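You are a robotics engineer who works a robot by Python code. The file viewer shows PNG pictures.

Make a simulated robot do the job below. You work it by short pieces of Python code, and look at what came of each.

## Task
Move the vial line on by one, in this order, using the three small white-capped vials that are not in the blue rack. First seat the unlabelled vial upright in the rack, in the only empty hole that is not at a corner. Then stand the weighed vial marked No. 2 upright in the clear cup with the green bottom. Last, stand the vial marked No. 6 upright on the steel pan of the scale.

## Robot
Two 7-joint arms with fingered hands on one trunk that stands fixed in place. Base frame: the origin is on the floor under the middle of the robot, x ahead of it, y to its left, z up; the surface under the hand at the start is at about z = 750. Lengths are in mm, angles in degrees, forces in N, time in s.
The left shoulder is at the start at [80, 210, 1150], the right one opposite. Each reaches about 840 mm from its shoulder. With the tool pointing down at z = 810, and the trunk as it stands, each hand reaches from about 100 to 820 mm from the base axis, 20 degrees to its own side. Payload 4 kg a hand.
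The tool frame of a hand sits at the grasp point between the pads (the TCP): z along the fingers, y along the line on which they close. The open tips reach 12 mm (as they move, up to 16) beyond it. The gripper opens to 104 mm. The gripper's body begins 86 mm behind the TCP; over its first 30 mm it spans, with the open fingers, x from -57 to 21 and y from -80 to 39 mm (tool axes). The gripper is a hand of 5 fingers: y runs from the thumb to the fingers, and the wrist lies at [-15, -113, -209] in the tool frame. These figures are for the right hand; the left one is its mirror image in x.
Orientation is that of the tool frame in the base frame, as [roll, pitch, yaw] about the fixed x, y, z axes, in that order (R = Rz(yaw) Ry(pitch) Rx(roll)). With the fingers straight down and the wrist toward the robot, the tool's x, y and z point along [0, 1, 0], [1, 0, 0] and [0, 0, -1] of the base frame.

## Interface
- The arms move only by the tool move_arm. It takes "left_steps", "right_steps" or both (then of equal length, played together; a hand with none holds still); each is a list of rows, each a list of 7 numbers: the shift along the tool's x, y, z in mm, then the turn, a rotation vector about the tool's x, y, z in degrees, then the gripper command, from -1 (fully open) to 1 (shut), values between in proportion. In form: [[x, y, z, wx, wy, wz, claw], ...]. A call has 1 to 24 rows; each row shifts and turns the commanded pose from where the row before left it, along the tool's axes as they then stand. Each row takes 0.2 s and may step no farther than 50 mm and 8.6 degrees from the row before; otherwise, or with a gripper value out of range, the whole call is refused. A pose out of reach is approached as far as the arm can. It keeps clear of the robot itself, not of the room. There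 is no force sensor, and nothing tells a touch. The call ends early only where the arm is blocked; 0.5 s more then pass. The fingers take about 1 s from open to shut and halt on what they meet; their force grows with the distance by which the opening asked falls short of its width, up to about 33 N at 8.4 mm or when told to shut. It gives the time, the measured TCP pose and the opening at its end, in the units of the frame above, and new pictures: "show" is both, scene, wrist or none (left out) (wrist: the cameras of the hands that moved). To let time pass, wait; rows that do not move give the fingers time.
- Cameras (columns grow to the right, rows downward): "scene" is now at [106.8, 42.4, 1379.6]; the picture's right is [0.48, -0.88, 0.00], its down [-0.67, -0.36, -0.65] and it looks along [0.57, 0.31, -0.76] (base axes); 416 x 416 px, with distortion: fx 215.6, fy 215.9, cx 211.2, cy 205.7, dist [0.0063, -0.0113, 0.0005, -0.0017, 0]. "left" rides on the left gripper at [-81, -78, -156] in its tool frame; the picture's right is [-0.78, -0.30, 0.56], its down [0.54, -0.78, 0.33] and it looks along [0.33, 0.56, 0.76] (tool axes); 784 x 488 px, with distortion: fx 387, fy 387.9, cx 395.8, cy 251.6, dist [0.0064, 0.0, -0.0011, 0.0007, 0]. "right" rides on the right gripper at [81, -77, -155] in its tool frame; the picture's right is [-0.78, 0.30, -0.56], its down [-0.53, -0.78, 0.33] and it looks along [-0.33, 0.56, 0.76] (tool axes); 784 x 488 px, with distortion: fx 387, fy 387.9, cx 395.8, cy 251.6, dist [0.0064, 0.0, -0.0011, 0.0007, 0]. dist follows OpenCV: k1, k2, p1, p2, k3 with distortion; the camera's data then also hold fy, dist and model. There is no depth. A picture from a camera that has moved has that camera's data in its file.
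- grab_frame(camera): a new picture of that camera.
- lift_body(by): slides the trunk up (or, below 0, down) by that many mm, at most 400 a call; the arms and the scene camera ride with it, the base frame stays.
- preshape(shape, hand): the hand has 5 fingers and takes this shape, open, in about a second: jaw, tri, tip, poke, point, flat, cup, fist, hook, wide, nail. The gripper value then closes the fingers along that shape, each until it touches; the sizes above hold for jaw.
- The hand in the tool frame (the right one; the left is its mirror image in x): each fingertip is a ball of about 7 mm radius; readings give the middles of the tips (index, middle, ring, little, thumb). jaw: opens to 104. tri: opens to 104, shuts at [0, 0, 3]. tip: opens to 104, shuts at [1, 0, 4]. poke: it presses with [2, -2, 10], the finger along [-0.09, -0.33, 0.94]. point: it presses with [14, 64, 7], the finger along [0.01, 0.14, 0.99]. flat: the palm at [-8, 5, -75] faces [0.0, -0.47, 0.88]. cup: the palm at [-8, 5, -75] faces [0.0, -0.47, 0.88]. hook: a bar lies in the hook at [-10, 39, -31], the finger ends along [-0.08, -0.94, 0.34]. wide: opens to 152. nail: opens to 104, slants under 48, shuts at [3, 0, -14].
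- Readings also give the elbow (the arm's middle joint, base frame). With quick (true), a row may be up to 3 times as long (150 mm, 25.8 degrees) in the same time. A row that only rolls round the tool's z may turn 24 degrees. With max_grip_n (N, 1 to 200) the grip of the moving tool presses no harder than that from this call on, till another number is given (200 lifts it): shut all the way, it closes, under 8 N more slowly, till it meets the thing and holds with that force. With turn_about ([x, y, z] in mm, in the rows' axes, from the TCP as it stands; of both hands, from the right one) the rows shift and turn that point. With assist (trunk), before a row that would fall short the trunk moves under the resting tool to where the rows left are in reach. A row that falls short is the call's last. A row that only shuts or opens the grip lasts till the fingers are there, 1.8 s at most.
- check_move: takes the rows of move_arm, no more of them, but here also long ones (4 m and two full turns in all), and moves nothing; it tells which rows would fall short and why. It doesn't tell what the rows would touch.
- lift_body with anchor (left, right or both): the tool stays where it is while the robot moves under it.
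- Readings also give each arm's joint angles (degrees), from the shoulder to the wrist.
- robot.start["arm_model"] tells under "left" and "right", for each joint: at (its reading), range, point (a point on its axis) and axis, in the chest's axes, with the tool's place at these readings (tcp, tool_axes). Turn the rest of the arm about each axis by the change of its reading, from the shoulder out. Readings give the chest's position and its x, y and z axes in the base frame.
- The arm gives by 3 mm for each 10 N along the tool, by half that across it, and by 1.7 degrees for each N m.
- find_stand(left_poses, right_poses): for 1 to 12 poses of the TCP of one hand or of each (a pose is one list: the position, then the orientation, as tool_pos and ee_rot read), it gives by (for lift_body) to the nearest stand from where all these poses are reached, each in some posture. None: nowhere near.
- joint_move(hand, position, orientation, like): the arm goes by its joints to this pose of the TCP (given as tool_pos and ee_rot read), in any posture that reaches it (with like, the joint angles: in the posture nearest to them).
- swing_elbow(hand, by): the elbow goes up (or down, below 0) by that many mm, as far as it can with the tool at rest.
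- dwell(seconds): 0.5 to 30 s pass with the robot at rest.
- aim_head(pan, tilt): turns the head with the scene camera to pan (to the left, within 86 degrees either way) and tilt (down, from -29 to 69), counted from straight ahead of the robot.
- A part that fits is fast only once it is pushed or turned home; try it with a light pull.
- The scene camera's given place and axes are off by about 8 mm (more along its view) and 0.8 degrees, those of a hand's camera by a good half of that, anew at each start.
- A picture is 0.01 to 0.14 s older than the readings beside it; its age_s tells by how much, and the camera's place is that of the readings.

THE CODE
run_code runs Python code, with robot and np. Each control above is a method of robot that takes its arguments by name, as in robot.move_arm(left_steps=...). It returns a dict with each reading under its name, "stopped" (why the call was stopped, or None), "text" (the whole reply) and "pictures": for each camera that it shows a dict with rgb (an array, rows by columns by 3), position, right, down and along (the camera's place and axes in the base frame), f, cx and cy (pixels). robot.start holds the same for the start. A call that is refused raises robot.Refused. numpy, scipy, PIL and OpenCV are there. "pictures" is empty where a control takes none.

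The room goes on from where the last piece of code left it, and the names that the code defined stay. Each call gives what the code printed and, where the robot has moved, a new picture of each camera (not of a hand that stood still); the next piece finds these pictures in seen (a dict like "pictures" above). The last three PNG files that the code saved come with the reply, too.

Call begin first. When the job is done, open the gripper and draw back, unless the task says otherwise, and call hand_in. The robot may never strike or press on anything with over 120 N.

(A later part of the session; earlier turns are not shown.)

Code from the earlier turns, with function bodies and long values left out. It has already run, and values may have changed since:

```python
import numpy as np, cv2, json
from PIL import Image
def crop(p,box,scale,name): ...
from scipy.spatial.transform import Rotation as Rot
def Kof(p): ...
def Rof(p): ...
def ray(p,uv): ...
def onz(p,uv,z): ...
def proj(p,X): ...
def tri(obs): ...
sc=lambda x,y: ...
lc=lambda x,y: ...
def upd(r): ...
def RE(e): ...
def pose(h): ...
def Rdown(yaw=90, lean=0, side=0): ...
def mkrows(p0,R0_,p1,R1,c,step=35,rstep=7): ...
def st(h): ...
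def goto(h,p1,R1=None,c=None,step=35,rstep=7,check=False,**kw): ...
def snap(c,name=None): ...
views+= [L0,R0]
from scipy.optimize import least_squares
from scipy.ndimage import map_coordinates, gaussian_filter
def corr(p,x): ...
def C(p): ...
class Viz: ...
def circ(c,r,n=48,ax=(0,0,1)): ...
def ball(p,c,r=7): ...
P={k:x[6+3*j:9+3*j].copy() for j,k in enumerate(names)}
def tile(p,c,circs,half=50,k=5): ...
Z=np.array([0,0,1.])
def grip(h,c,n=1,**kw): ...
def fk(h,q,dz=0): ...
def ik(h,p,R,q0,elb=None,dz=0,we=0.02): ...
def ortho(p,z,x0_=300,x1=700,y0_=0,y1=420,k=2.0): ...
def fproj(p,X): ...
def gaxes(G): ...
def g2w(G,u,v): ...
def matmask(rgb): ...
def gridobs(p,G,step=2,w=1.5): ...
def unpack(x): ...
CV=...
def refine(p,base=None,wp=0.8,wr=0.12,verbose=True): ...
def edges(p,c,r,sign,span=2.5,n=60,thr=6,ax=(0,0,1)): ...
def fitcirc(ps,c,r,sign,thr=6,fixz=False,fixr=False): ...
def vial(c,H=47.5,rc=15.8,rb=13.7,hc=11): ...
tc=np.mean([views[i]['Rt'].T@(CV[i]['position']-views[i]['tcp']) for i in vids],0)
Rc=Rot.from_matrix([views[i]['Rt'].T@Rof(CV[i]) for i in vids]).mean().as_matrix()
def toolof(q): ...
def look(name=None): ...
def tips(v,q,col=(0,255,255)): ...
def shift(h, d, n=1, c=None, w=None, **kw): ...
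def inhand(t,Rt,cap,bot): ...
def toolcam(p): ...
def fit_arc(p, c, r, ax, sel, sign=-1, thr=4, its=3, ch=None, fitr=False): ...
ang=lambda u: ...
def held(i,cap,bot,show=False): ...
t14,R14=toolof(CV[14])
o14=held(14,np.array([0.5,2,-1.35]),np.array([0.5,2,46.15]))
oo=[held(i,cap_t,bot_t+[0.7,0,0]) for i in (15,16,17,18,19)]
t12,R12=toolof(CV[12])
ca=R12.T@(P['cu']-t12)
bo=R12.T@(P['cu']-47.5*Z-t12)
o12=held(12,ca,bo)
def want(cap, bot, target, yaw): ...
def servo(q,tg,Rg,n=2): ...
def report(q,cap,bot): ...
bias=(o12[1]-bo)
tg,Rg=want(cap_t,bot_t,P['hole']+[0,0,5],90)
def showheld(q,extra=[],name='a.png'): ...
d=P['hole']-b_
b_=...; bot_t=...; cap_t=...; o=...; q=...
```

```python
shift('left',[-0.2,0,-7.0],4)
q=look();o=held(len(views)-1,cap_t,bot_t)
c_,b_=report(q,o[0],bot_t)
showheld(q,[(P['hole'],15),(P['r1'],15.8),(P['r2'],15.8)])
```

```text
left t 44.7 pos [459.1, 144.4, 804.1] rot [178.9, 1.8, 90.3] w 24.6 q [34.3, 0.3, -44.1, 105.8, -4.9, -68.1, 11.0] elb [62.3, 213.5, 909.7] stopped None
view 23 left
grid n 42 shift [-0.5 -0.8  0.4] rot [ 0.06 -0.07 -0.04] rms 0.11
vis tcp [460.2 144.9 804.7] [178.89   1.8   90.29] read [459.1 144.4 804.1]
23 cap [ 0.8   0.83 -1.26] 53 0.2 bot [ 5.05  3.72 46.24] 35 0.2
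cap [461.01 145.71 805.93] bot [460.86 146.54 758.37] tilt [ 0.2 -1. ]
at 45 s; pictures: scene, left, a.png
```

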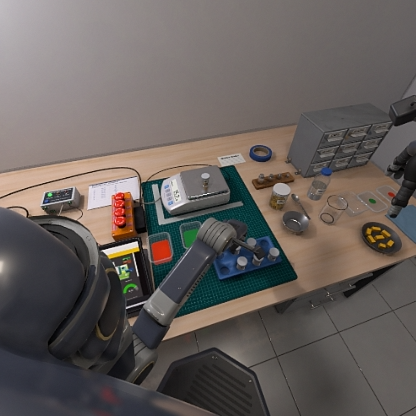

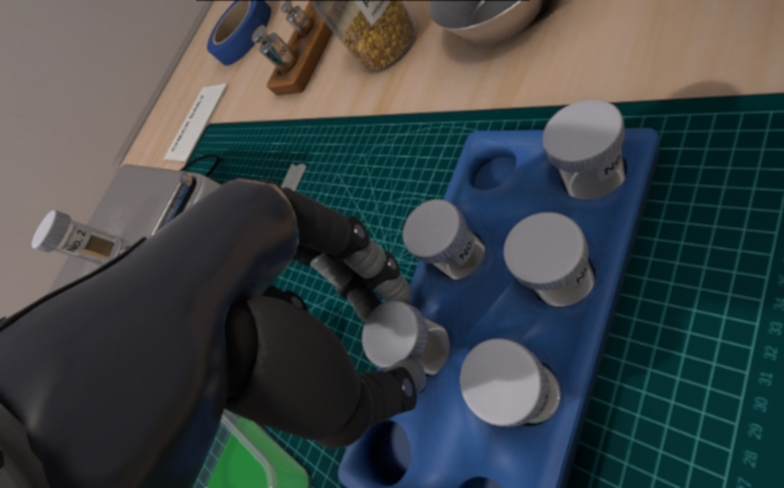

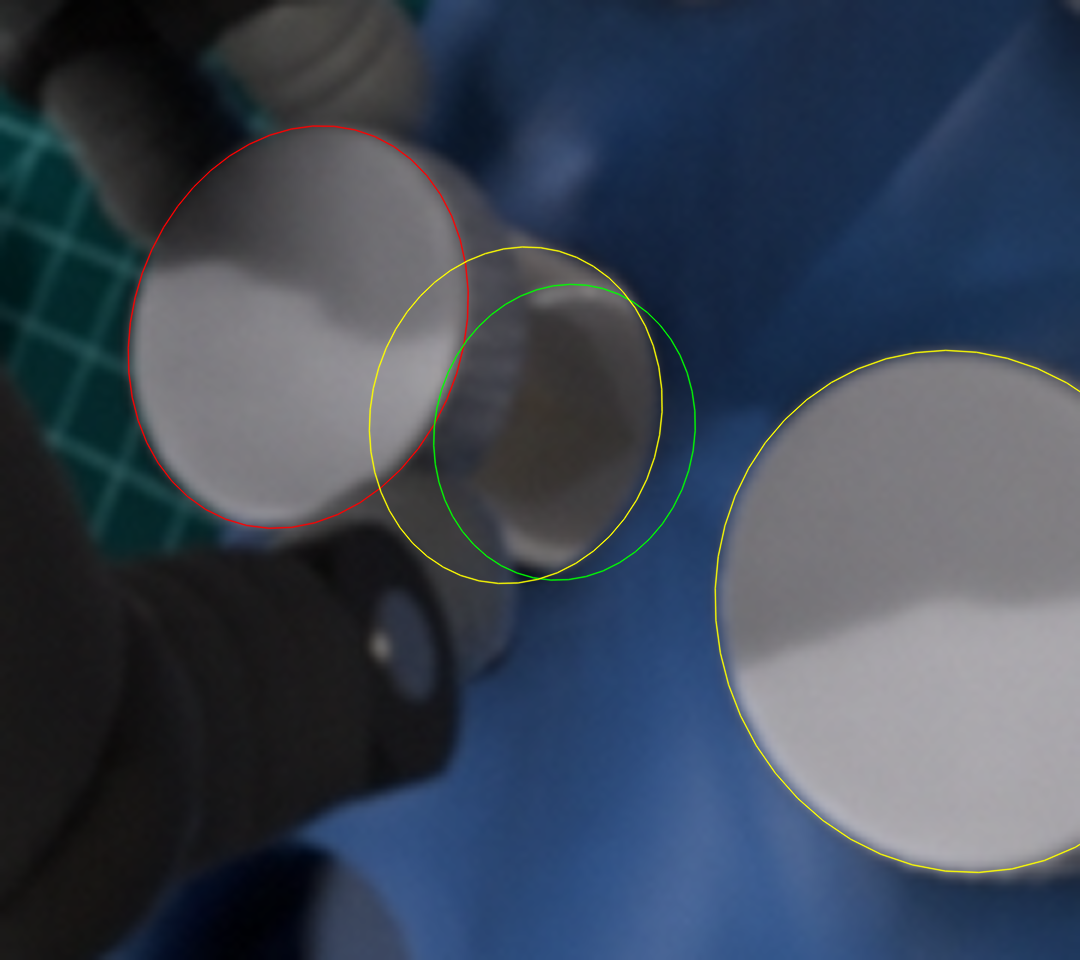

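```python
grip('left',0.15,1);grip('left',0.15,2)
q=look()
shift('left',[0,0,25],4)
q=look()
shift('left',[0,0,60],3)
q=look()
n=len(views)-1
print(fitcirc([CV[n],CV[n-1],CV[n-2]],[460.5,146,806],15.8,-1))
v=Viz(q,(400,250,640,450),4)
for c_ in ([460.5,146,806.1],P['r1'],P['r2']): v.poly(proj(q,circ(c_,15.8)),(255,0,0))
v.poly(proj(q,circ(P['hole'],15)),(255,255,0));v.save('a.png')
```

```text
c 0.15 w 43.9 [[-8.7, 28.9, 3.8], [9.3, 29.5, 4.6], [25.3, -7.0, -56.0], [36.0, -7.8, -62.0], [0.0, -30.1, 3.8]] None
c 0.15 w 43.9 [[-8.7, 28.9, 3.8], [9.3, 29.5, 4.6], [24.7, -6.5, -54.8], [36.0, -7.8, -62.0], [0.0, -30.1, 3.8]] None
view 24 left
grid n 40 shift [-0.6 -0.8  0.3] rot [ 0.07 -0.07 -0.04] rms 0.1
vis tcp [460.1 144.9 804.7] [178.9    1.82  90.3 ] read [459.  144.4 804.1]
left t 48.0 pos [459.8, 144.8, 828.8] rot [178.9, 1.9, 90.3] w 43.9 q [33.3, 3.0, -44.3, 109.1, -4.0, -73.4, 12.4] elb [72.0, 222.6, 907.0] stopped None
view 25 left
grid n 43 shift [-0.1 -0.1 -0.6] rot [ 0.01 -0.09 -0.01] rms 0.07
vis tcp [460.3 145.2 829.6] [178.91   1.82  90.3 ] read [459.8 144.8 828.8]
left t 48.9 pos [459.4, 145.6, 888.3] rot [178.9, 1.8, 90.3] w 43.9 q [33.6, 12.7, -47.9, 115.3, 0.3, -86.5, 17.8] elb [116.1, 252.2, 915.9] stopped None
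view 26 left
grid n 58 shift [-0.6 -0.   0.6] rot [-0.02 -0.14 -0.03] rms 0.09
vis tcp [460.5 145.5 888.5] [178.9    1.71  90.31] read [459.4 145.6 888.3]
(array([460.53, 145.41, 806.05]), np.float64(15.74), 182, np.float64(0.09))
at 49 s; pictures: scene, left, a.png
```

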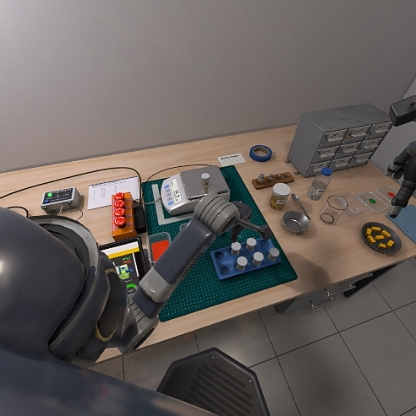

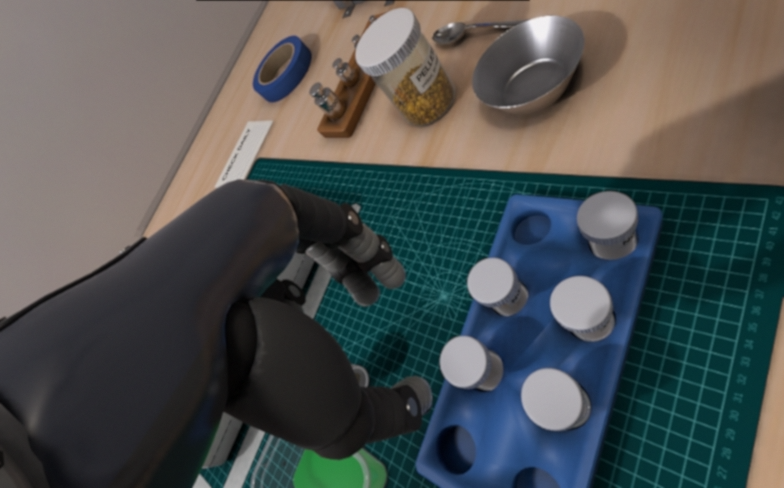

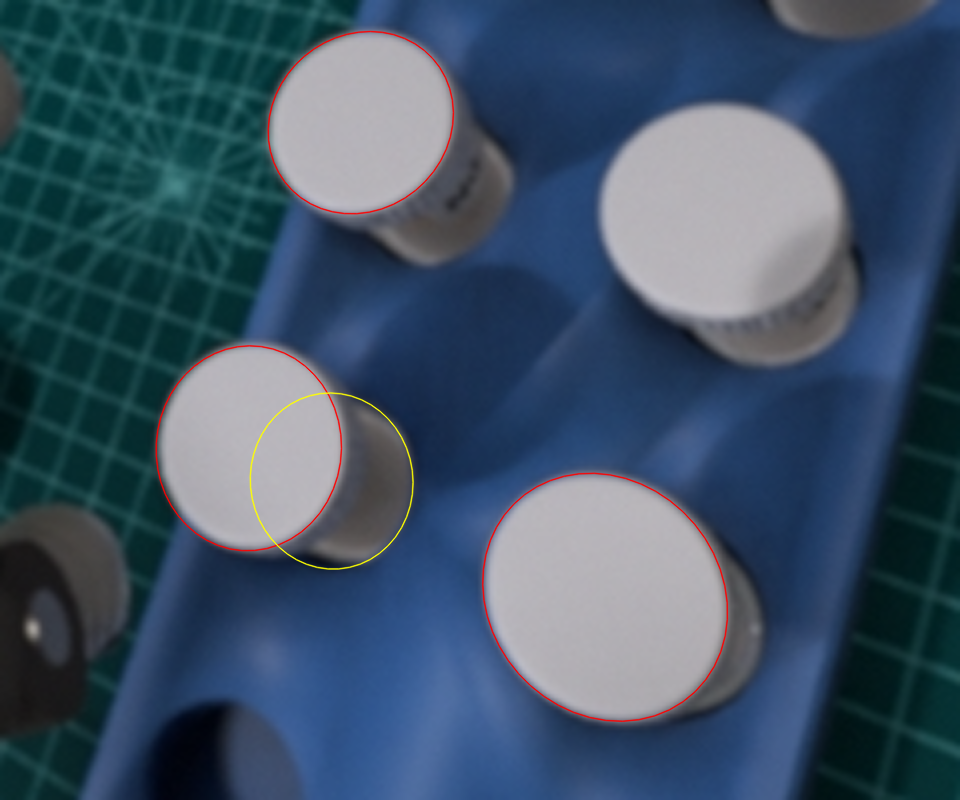

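```python
goto('left',[470,170,950],Rdown(90),c=0.0)
goto('left',[570,330,950],Rdown(90),step=30)
q=look('v1.png');i1=len(views)-1
goto('left',[637.5,360.6,925],Rdown(90),step=20)
q=look();i2=len(views)-1
print(fitcirc([CV[i] for i in (4,5,11,i1,i2)],P['c2'],15.8,-1,5))
print(fitcirc([CV[i] for i in (i1,i2)],P['c2'],15.8,-1,5))
v=Viz(q,(300,230,540,470),4);tips(v,q)
for cc in vial(P['c2']): v.poly(proj(q,circ(*cc[:2])),(255,0,0))
v.save('a.png')
```

```text
left t 49.8 pos [470.8, 167.3, 950.1] rot [-179.8, 0.4, 89.8] w 50.8 q [30.6, 27.4, -42.3, 116.8, 10.1, -100.4, 19.5] elb [181.1, 284.1, 939.8] stopped None
left t 52.2 pos [571.3, 330.9, 950.5] rot [-180.0, -0.4, 89.8] w 50.8 q [41.4, 42.7, -31.3, 88.9, 26.5, -87.2, -2.4] elb [215.8, 343.7, 979.0] stopped None
view 27 left
grid n 65 shift [-1.3  0.8  0.1] rot [ 0.02 -0.01 -0.01] rms 0.07
vis tcp [570.4 332.1 950.3] [-179.97   -0.33   89.76] read [571.3 330.9 950.5]
left t 53.7 pos [635.8, 362.2, 925.9] rot [-179.9, 0.2, 90.3] w 50.3 q [36.7, 50.4, -29.2, 67.9, 28.7, -75.8, -6.8] elb [249.8, 350.9, 1004.0] stopped None
view 28 left
grid n 33 shift [-0.8  0.5  0.3] rot [-0.06  0.    0.04] rms 0.07
vis tcp [635.3 362.  925.7] [-179.8     0.23   90.23] read [635.8 362.2 925.9]
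(array([638.47, 360.66, 881.55]), np.float64(15.71), 268, np.float64(0.24))
(array([639.12, 361.02, 880.42]), np.float64(15.68), 97, np.float64(0.07))
at 54 s; pictures: scene, left, v1.png, a.png
```

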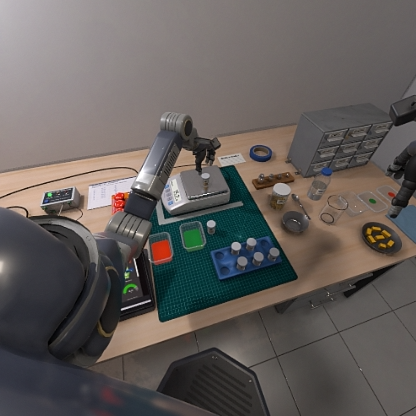

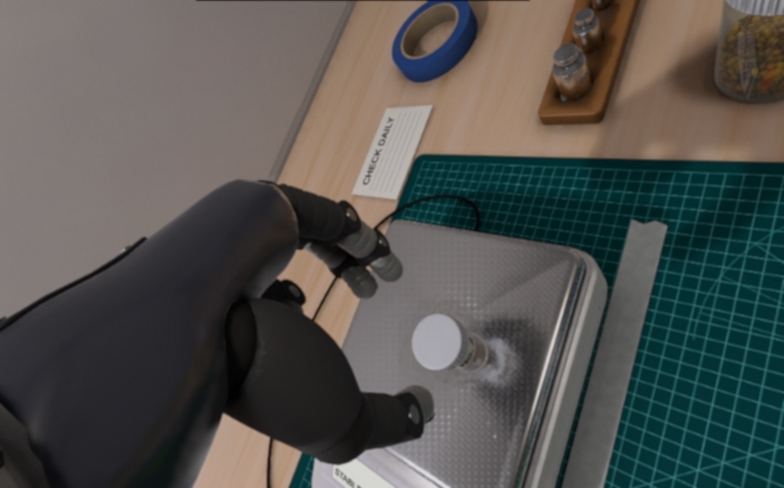

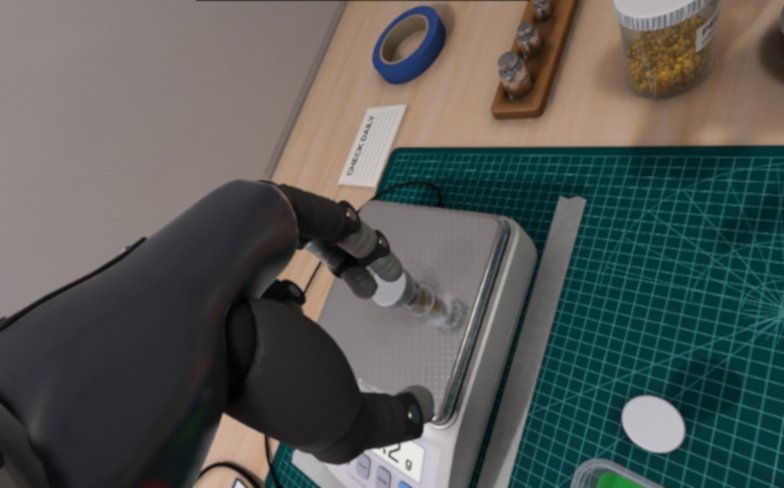

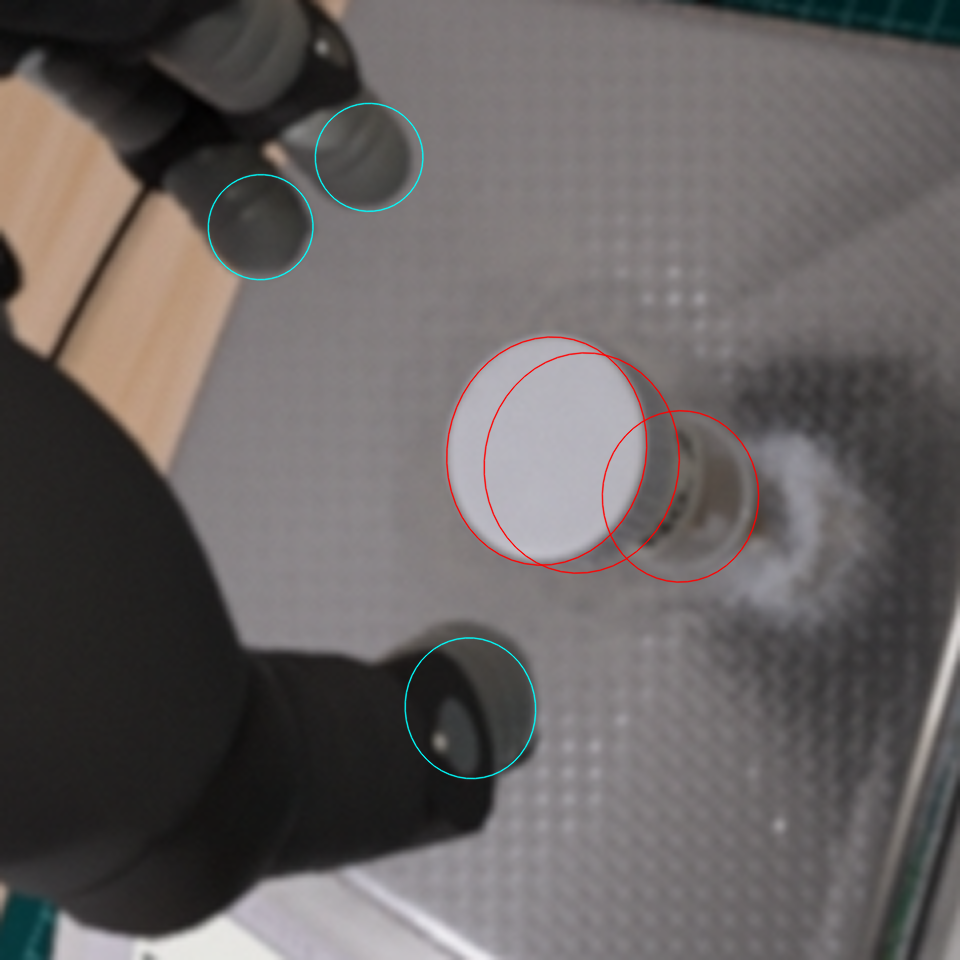

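```python
P['c2']=np.array([638.5,360.7,881.5])
Rg=Rdown(90);tg=P['c2']-Rg@np.array([0.8,0.6,-2.0])
servo(q,tg+[0,0,17],Rg,4)
q=look()
servo(q,tg,Rg,4)
q=look()
t,Rt=toolof(q);print('cap in tool',Rt.T@(P['c2']-t))
v=Viz(q,(300,230,540,470),4);tips(v,q)
for cc in vial(P['c2']): v.poly(proj(q,circ(*cc[:2])),(255,0,0))
v.save('a.png')
```

```text
move [  2.59  -2.06 -29.24] [ 0.23 -0.2  -0.23]
left t 54.9 pos [640.5, 360.0, 895.8] rot [179.9, 0.1, 89.7] w 50.3 q [37.1, 48.3, -31.2, 65.6, 28.9, -70.9, -7.7] elb [242.1, 345.5, 999.7] stopped None
view 29 left
grid n 29 shift [-0.2  0.2 -1.2] rot [0.04 0.01 0.11] rms 0.08
vis tcp [638.7 359.7 896.8] [179.93   0.06  89.71] read [640.5 360.  895.8]
move [ -0.8    0.23 -17.3 ] [0.06 0.07 0.29]
left t 56.0 pos [638.3, 360.3, 878.5] rot [-180.0, 0.1, 90.3] w 50.3 q [37.1, 46.7, -31.3, 64.6, 28.2, -68.6, -7.9] elb [237.9, 344.4, 993.0] stopped None
view 30 left
grid n 27 shift [-0.3  0.6 -1. ] rot [-0.03 -0.02  0.07] rms 0.08
vis tcp [637.4 360.  878.6] [179.94   0.19  90.24] read [638.3 360.3 878.5]
cap in tool [ 0.65229983  1.14498176 -2.88232947]
at 56 s; pictures: scene, left, a.png
```

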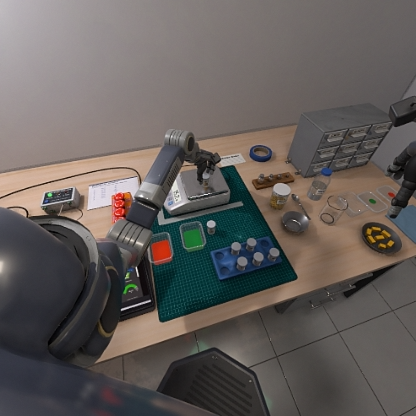

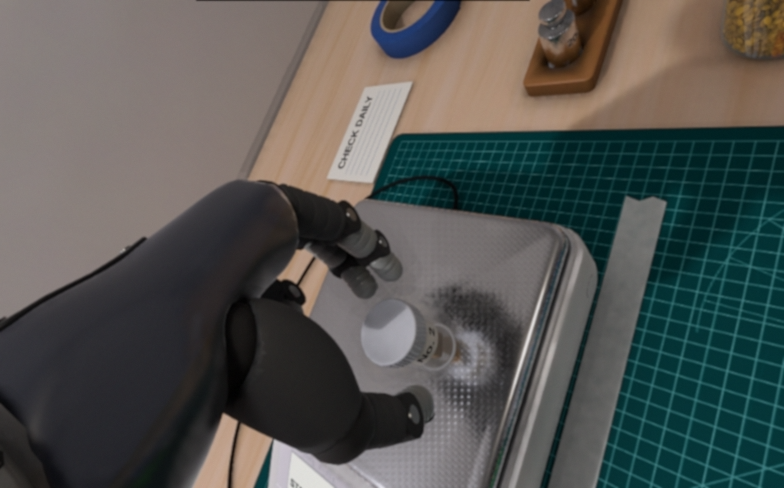

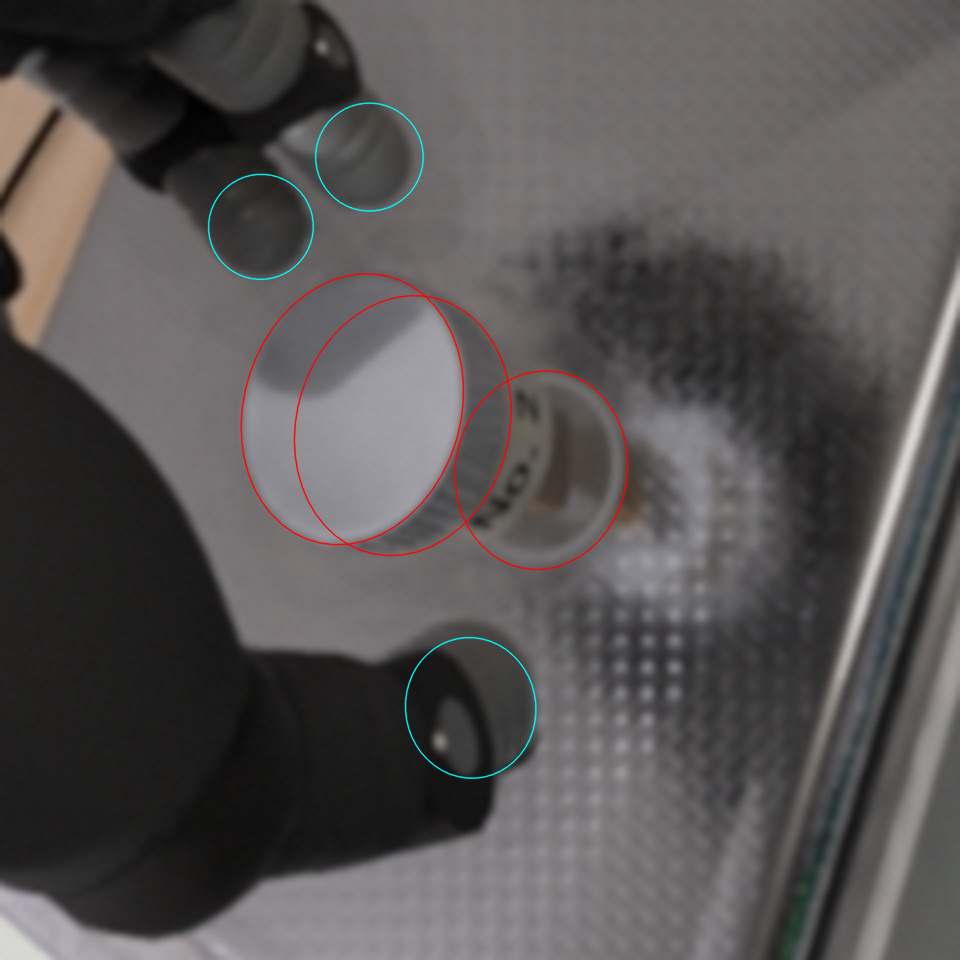

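```python
shift('left',[0.4,0,0.8],1)
grip('left',0.25,1)
grip('left',1,1,max_grip_n=7)
grip('left',1,2)
q=look();t,Rt=toolof(q)
cap_t=Rt.T@(P['c2']-t);bot_t=cap_t+[0,0,47.5];print(cap_t)
o=held(len(views)-1,cap_t,bot_t)
shift('left',[0,0,12],3)
shift('left',[0,0,28],3)
q=look()
o=held(len(views)-1,cap_t,bot_t);cap_t,bot_t=o[0],o[1]-bias
showheld(q)
```

```text
left t 56.4 pos [638.2, 359.8, 879.6] rot [179.9, 0.0, 90.3] w 50.3 q [37.0, 46.8, -31.2, 64.6, 28.2, -68.7, -7.9] elb [237.9, 344.4, 993.0] stopped None
c 0.25 w 38.9 [[-10.0, 25.6, 3.4], [9.3, 26.5, 3.2], [24.7, -6.5, -54.8], [36.0, -7.8, -62.0], [-0.2, -27.3, 2.9]] None
c 1 w 26.8 [[-8.8, 19.2, 3.3], [9.2, 19.6, 4.5], [25.2, -7.2, -56.9], [36.1, -7.6, -64.1], [0.4, -20.5, 3.1]] None
c 1 w 25.6 [[-8.8, 19.2, 3.3], [7.9, 18.7, 3.6], [25.1, -7.1, -62.5], [36.1, -6.0, -68.4], [0.4, -20.5, 3.1]] None
view 31 left
grid n 27 shift [-1.2  0.  -0.6] rot [0.03 0.03 0.1 ] rms 0.08
vis tcp [637.8 359.9 880. ] [-179.98    0.16   90.25] read [638.2 359.8 879.6]
[ 0.75932579  0.73814446 -1.52196627]
31 cap [ 0.76  0.81 -1.52] 51 0.12 bot [ 1.83  0.72 45.98] 38 0.19
left t 60.3 pos [638.3, 359.7, 892.8] rot [-180.0, 0.1, 90.3] w 25.6 q [36.9, 47.8, -30.9, 65.4, 28.3, -70.4, -7.5] elb [244.0, 344.4, 998.5] stopped None
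left t 61.3 pos [638.8, 359.2, 920.7] rot [179.9, 0.0, 90.3] w 25.5 q [36.8, 50.1, -30.2, 67.4, 28.7, -74.4, -6.3] elb [248.8, 350.4, 1005.5] stopped None
view 32 left
grid n 30 shift [-0.4  0.  -0.4] rot [0.01 0.05 0.07] rms 0.07
vis tcp [637.8 359.2 920. ] [-180.      0.08   90.28] read [638.8 359.2 920.7]
32 cap [ 0.78  0.93 -1.52] 51 0.12 bot [ 2.1   0.8  45.98] 18 0.07
at 61 s; pictures: scene, left, a.png
```

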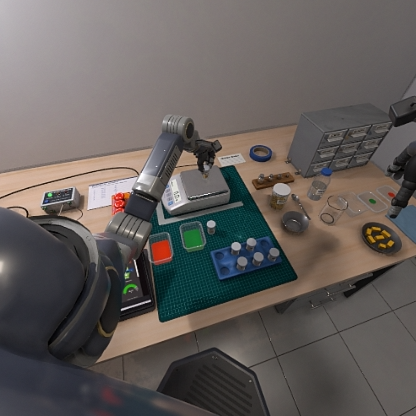

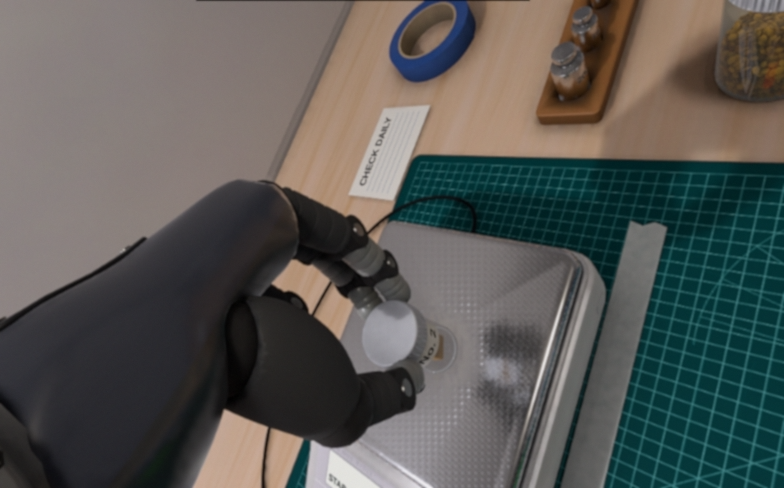

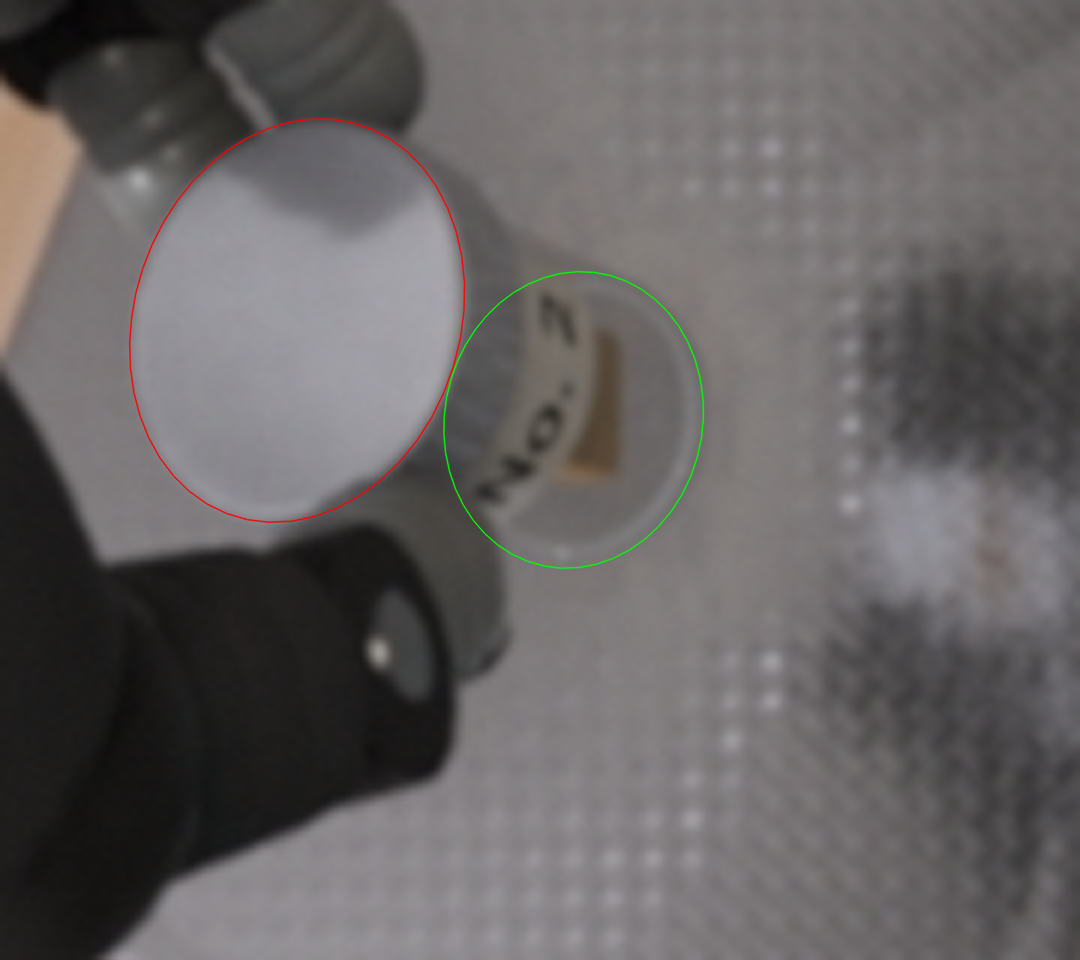

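```python
im=ortho(CV[17],755.6,360,520,220,380,4).astype(int)
m=((im[...,1]>im[...,2]*1.5)&(im[...,1]>im[...,0]*1.8)&(im[...,1]>60)).astype(np.uint8)
cn=max(cv2.findContours(m,cv2.RETR_EXTERNAL,cv2.CHAIN_APPROX_NONE)[0],key=cv2.contourArea)
(cx_,cy_),(w_,h_),a_=cv2.minAreaRect(cn);cupc=np.array([520-cy_/4,380-cx_/4]);print(cupc,w_/4,h_/4,a_)
goto('left',[cupc[0],cupc[1],918],Rdown(100),step=20)
q=look();o=held(len(views)-1,cap_t,bot_t);cap_t,bot_t=o[0],o[1]-bias
ZB=P['cu'][2]-47.5   # model bottom height when standing in the cup
tg,Rg=want(cap_t,bot_t,[*cupc,ZB+50],100)
servo(q,tg,Rg,5)
q=look();o=held(len(views)-1,cap_t,bot_t);cap_t,bot_t=o[0],o[1]-bias
report(q,cap_t,bot_t)
showheld(q,[([*cupc,ZB],13.7)])
```

```text
[437.58551025 300.92324829] 85.85549926757812 60.224273681640625 46.88228225708008
left t 64.0 pos [436.9, 301.1, 917.6] rot [179.9, -0.1, 100.2] w 25.6 q [50.8, 14.4, -34.8, 119.5, 10.6, -93.7, 0.1] elb [109.9, 264.3, 918.5] stopped None
view 33 left
grid n 89 shift [-1.   0.3  0.1] rot [ 0.03 -0.02  0.04] rms 0.09
vis tcp [437.4 300.9 917.3] [179.91  -0.11 100.01] read [436.9 301.1 917.6]
33 cap [ 0.91  1.09 -1.52] 47 0.11 bot [ 1.93  0.56 45.98] 40 0.06
move [ -0.73  -1.04 -64.68] [-0.63 -1.31 -0.02]
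left t 65.4 pos [436.0, 301.0, 852.0] rot [178.8, 0.6, 99.9] w 25.6 q [53.1, 2.3, -33.6, 114.1, 7.6, -78.2, -7.9] elb [69.6, 211.8, 906.5] stopped None
view 34 left
grid n 77 shift [-0.8 -0.   0.2] rot [ 0.02 -0.04 -0.04] rms 0.11
vis tcp [436.8 299.8 852.7] [178.82   0.65  99.91] read [436. 301. 852.]
34 cap [ 0.94  1.   -1.52] 54 0.12 bot [ 1.82  0.56 45.98] 40 0.08
cap [437.59 300.94 854.18] bot [437.61 300.87 806.67] tilt [-0.   0.1]
at 65 s; pictures: scene, left, a.png
```

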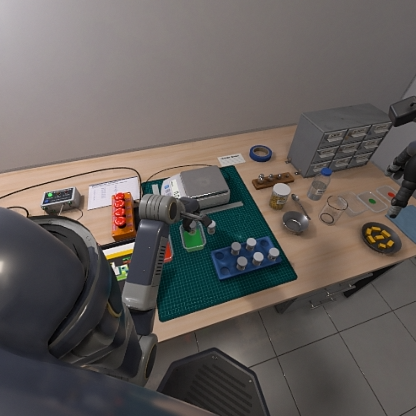

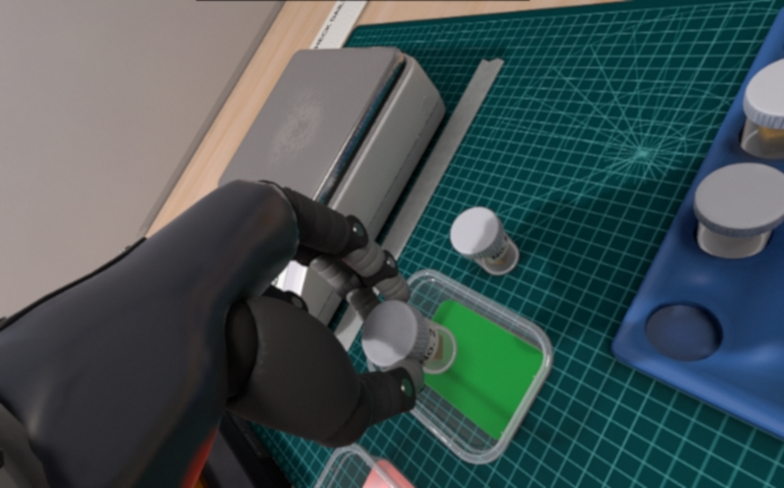

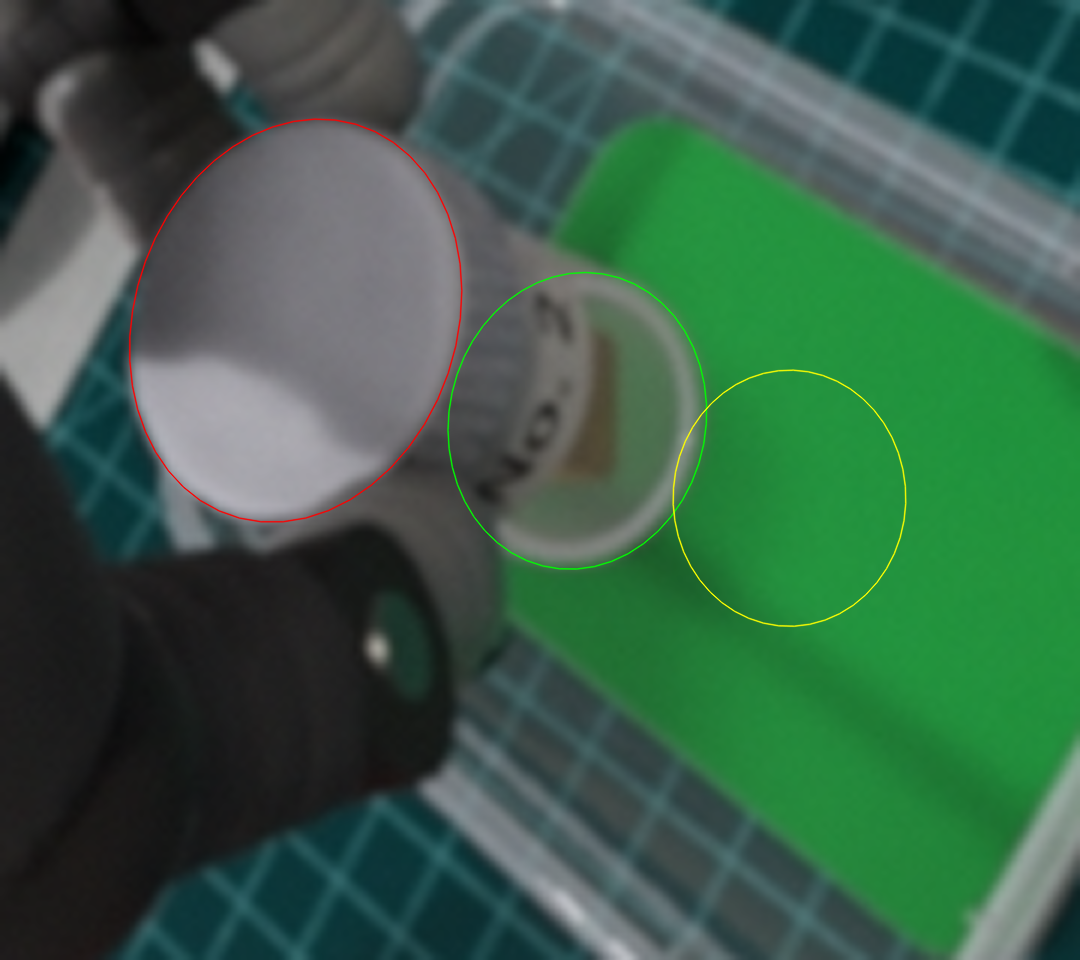

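```python
tg,Rg=want(cap_t,bot_t,[*cupc,ZB+7],100)
servo(q,tg,Rg,6)
q=look();o=held(len(views)-1,cap_t,bot_t);cap_t,bot_t=o[0],o[1]-bias
report(q,cap_t,bot_t)
tg,Rg=want(cap_t,bot_t,[*cupc,ZB-0.4],100)
servo(q,tg,Rg,5)
q=look();o=held(len(views)-1,cap_t,bot_t)
report(q,o[0],o[1]-bias);print(ZB)
showheld(q,[([*cupc,ZB],13.7)])
```

```text
move [ -0.01  -0.01 -43.06] [0.08 0.02 0.09]
left t 67.6 pos [436.9, 300.8, 809.8] rot [178.8, 0.6, 99.9] w 25.6 q [53.4, -2.3, -32.2, 108.8, 7.0, -69.3, -11.7] elb [54.2, 191.5, 909.7] stopped None
view 35 left
grid n 49 shift [0.1 0.6 0.7] rot [-0.06  0.   -0.1 ] rms 0.1
vis tcp [437.  300.  810.4] [178.84   0.67  99.96] read [436.9 300.8 809.8]
35 cap [ 0.91  1.05 -1.52] 51 0.06 bot [ 1.74  0.5  45.98] 40 0.07
cap [437.85 301.04 811.95] bot [437.76 300.9  764.43] tilt [0.1 0.2]
move [-0.26 -0.11 -8.23] [ 0.18 -0.11  0.04]
left t 69.1 pos [437.6, 301.1, 801.9] rot [178.8, 0.6, 100.0] w 26.0 q [53.4, -2.9, -31.9, 107.6, 7.1, -67.7, -12.4] elb [54.5, 191.8, 910.9] stopped None
view 36 left
grid n 43 shift [-0.2 -0.1 -0.6] rot [-0.07  0.03 -0.06] rms 0.13
vis tcp [437.1 300.3 802.3] [178.85   0.68  99.96] read [437.6 301.1 801.9]
36 cap [ 1.56  0.76 -1.52] 49 0.06 bot [ 2.23  0.93 45.98] 40 0.06
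cap [437.5  302.   803.85] bot [438.14 301.8  756.35] tilt [-0.8  0.2]
756.61
at 69 s; pictures: scene, left, a.png
```

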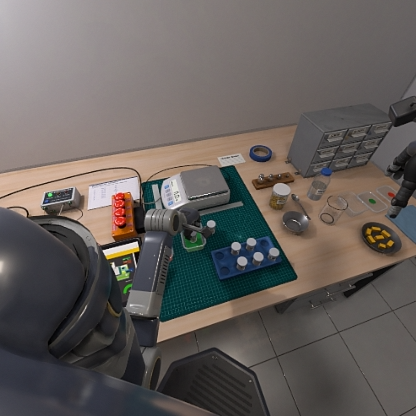

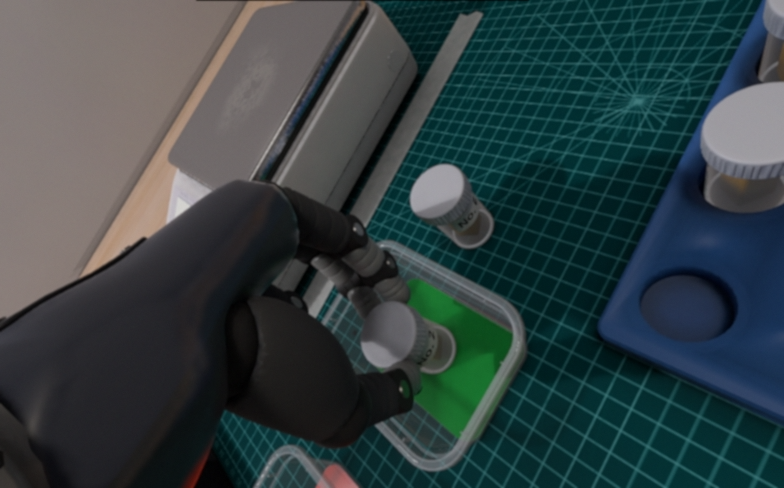

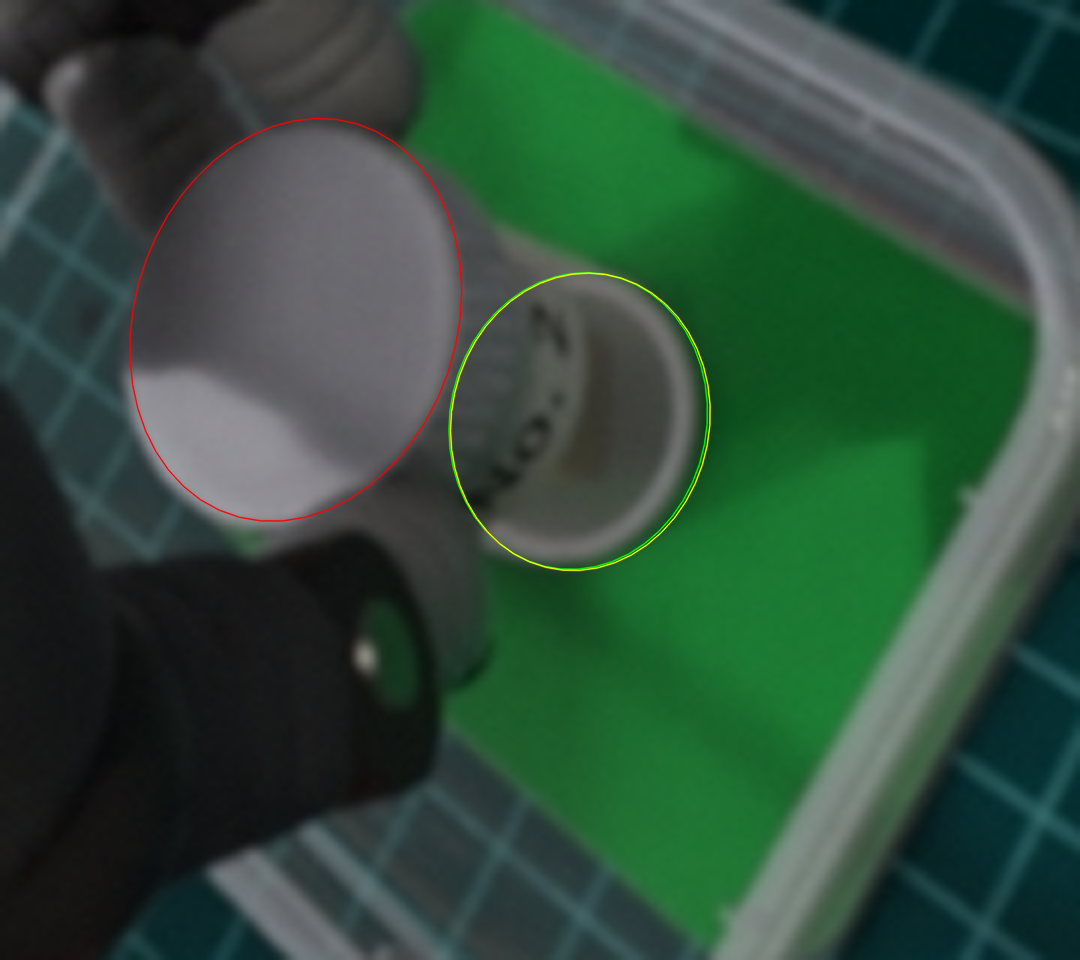

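```python
grip('left',0.2,1);grip('left',0.2,2)
q=look()
shift('left',[0,0,22],4)
q=look()
shift('left',[0,0,35],3)
q=look()
n=len(views)-1
o=fitcirc([CV[n],CV[n-1],CV[n-2]],[*cupc,804],15.8,-1);print(o);P['c2new']=o[0]
print('No6',fitcirc([CV[n],CV[n-1],CV[n-2]],P['c6'],15.8,-1))
v=Viz(q,(360,200,600,460),4)
for cc in vial(o[0]): v.poly(proj(q,circ(*cc[:2])),(255,0,0))
v.save('a.png')
```

```text
c 0.2 w 42.3 [[-8.1, 27.3, 3.4], [8.9, 28.1, 4.2], [25.6, -6.1, -57.9], [37.4, -8.2, -63.7], [0.2, -29.2, 2.5]] None
c 0.2 w 42.5 [[-8.1, 27.3, 3.4], [8.9, 28.1, 4.2], [25.2, -7.1, -56.0], [36.1, -8.5, -62.4], [0.2, -29.2, 2.5]] None
view 37 left
grid n 44 shift [-0.2 -0.1 -0.6] rot [-0.07  0.04 -0.07] rms 0.11
vis tcp [437.  300.3 802.3] [178.86   0.68  99.96] read [437.6 300.9 801.8]
left t 72.4 pos [436.3, 300.1, 823.6] rot [178.8, 0.6, 100.0] w 42.5 q [52.8, -0.9, -32.1, 110.7, 7.1, -72.2, -10.5] elb [58.8, 198.8, 912.7] stopped None
view 38 left
grid n 57 shift [-0.1 -0.4  0.4] rot [ 0.03  0.03 -0.01] rms 0.11
vis tcp [437.  300.2 824.6] [178.83   0.66  99.99] read [436.3 300.1 823.6]
left t 73.5 pos [435.0, 300.6, 859.6] rot [178.8, 0.6, 99.9] w 42.5 q [51.6, 3.1, -32.3, 115.0, 7.8, -79.7, -7.4] elb [72.6, 215.0, 910.5] stopped None
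view 39 left
grid n 79 shift [-0.9 -1.1 -0. ] rot [ 0.02 -0.02 -0.05] rms 0.1
vis tcp [436.5 300.  859.5] [178.78   0.67  99.91] read [435.  300.6 859.6]
(array([438.23, 301.39, 804.11]), np.float64(15.68), 175, np.float64(0.08))
No6 (array([502.25, 261.85, 802.54]), np.float64(15.76), 182, np.float64(0.09))
at 73 s; pictures: scene, left, a.png
```

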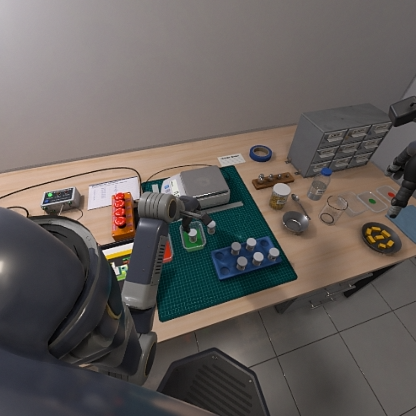

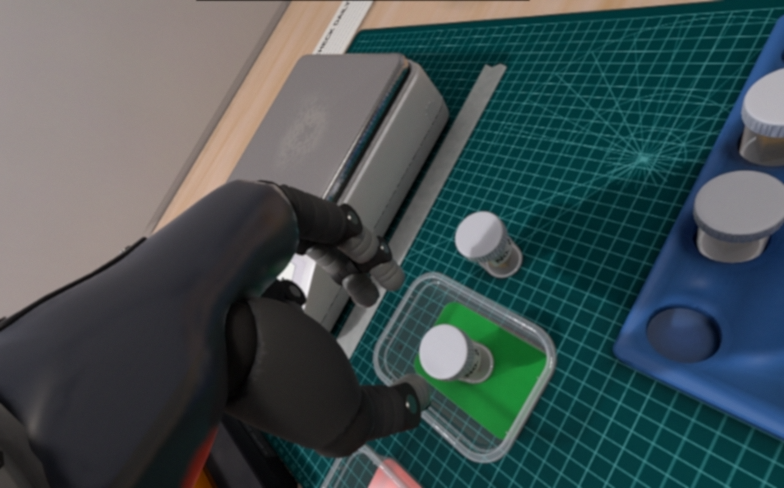

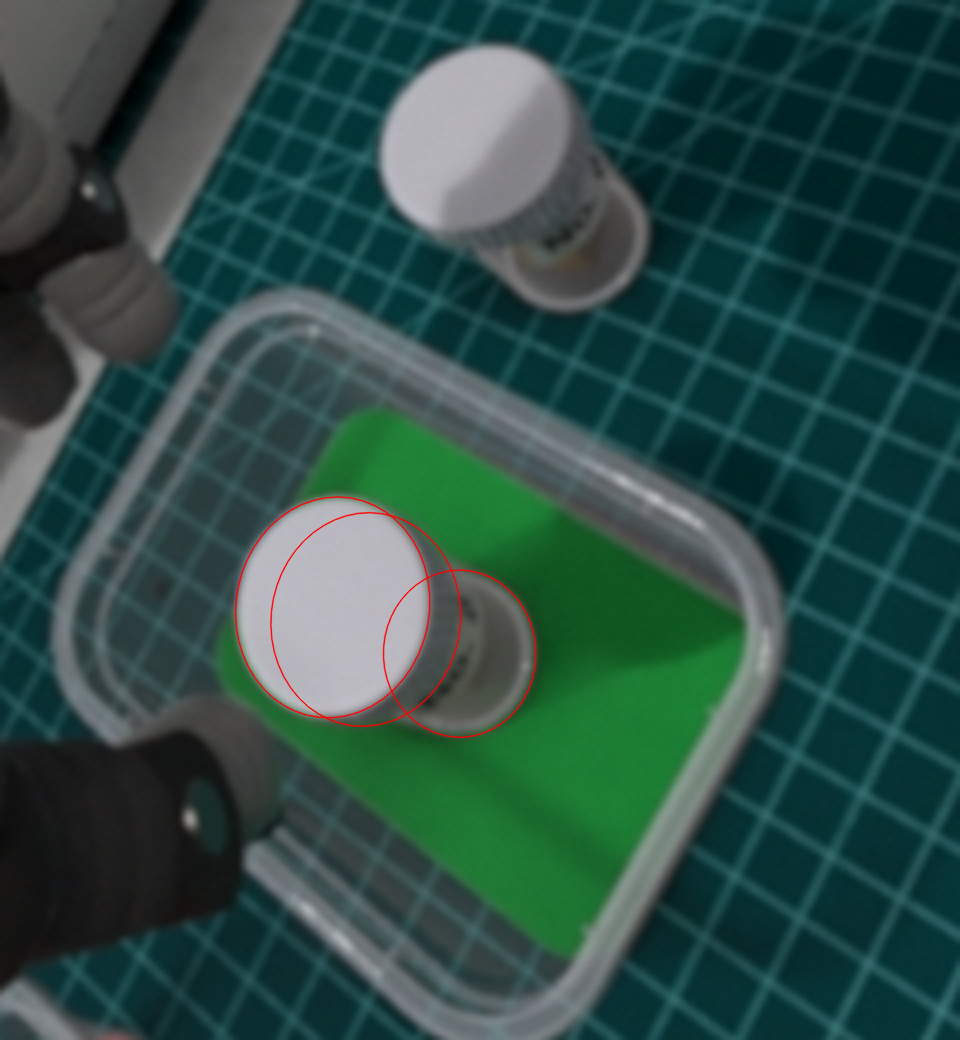

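```python
Rg=Rdown(112);tg=P['c6']-Rg@np.array([0.8,0.7,-1.8])
goto('left',tg+[0,0,55],Rg,c=0.08,step=18,rstep=4)
q=look()
servo(q,tg+[0,0,17],Rg,4)
q=look()
servo(q,tg,Rg,4)
q=look()
t,Rt=toolof(q);print('cap in tool',Rt.T@(P['c6']-t))
v=Viz(q,(300,230,540,470),4);tips(v,q)
for cc in vial(P['c6']): v.poly(proj(q,circ(*cc[:2])),(255,0,0))
v.save('a.png')
```

```text
left t 75.1 pos [503.6, 260.1, 854.7] rot [179.6, 0.0, 111.9] w 46.7 q [39.6, 17.1, -42.4, 103.1, -4.6, -81.7, 26.2] elb [128.6, 266.2, 917.0] stopped None
view 40 left
grid n 83 shift [-1.2  0.1 -0.8] rot [0.07 0.05 0.05] rms 0.1
vis tcp [503.9 260.7 855.1] [179.62  -0.04 111.92] read [503.6 260.1 854.7]
move [ -1.71   0.38 -37.84] [-0.18  0.34  0.08]
left t 76.3 pos [502.7, 262.1, 816.8] rot [-179.7, 0.0, 111.9] w 46.7 q [40.5, 13.2, -42.2, 98.9, -6.3, -75.1, 25.3] elb [110.5, 253.9, 913.4] stopped None
view 41 left
grid n 81 shift [-0.9  0.1 -0.1] rot [0.1  0.07 0.08] rms 0.11
vis tcp [502.  260.9 817.6] [-179.64    0.04  111.91] read [502.7 262.1 816.8]
move [  0.15   0.14 -17.31] [ 0.17 -0.32  0.09]
left t 77.6 pos [503.7, 260.8, 799.2] rot [179.9, -0.1, 112.2] w 46.7 q [40.7, 11.4, -42.2, 96.8, -7.8, -71.2, 25.5] elb [104.1, 247.2, 912.0] stopped None
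view 42 left
grid n 76 shift [ 1.2 -0.9 -0.7] rot [ 0.02 -0.04 -0.03] rms 0.11
vis tcp [502.6 260.7 800. ] [179.92  -0.07 112.  ] read [503.7 260.8 799.2]
cap in tool [ 1.29322989  0.40027783 -2.09774525]
at 78 s; pictures: scene, left, a.png
```

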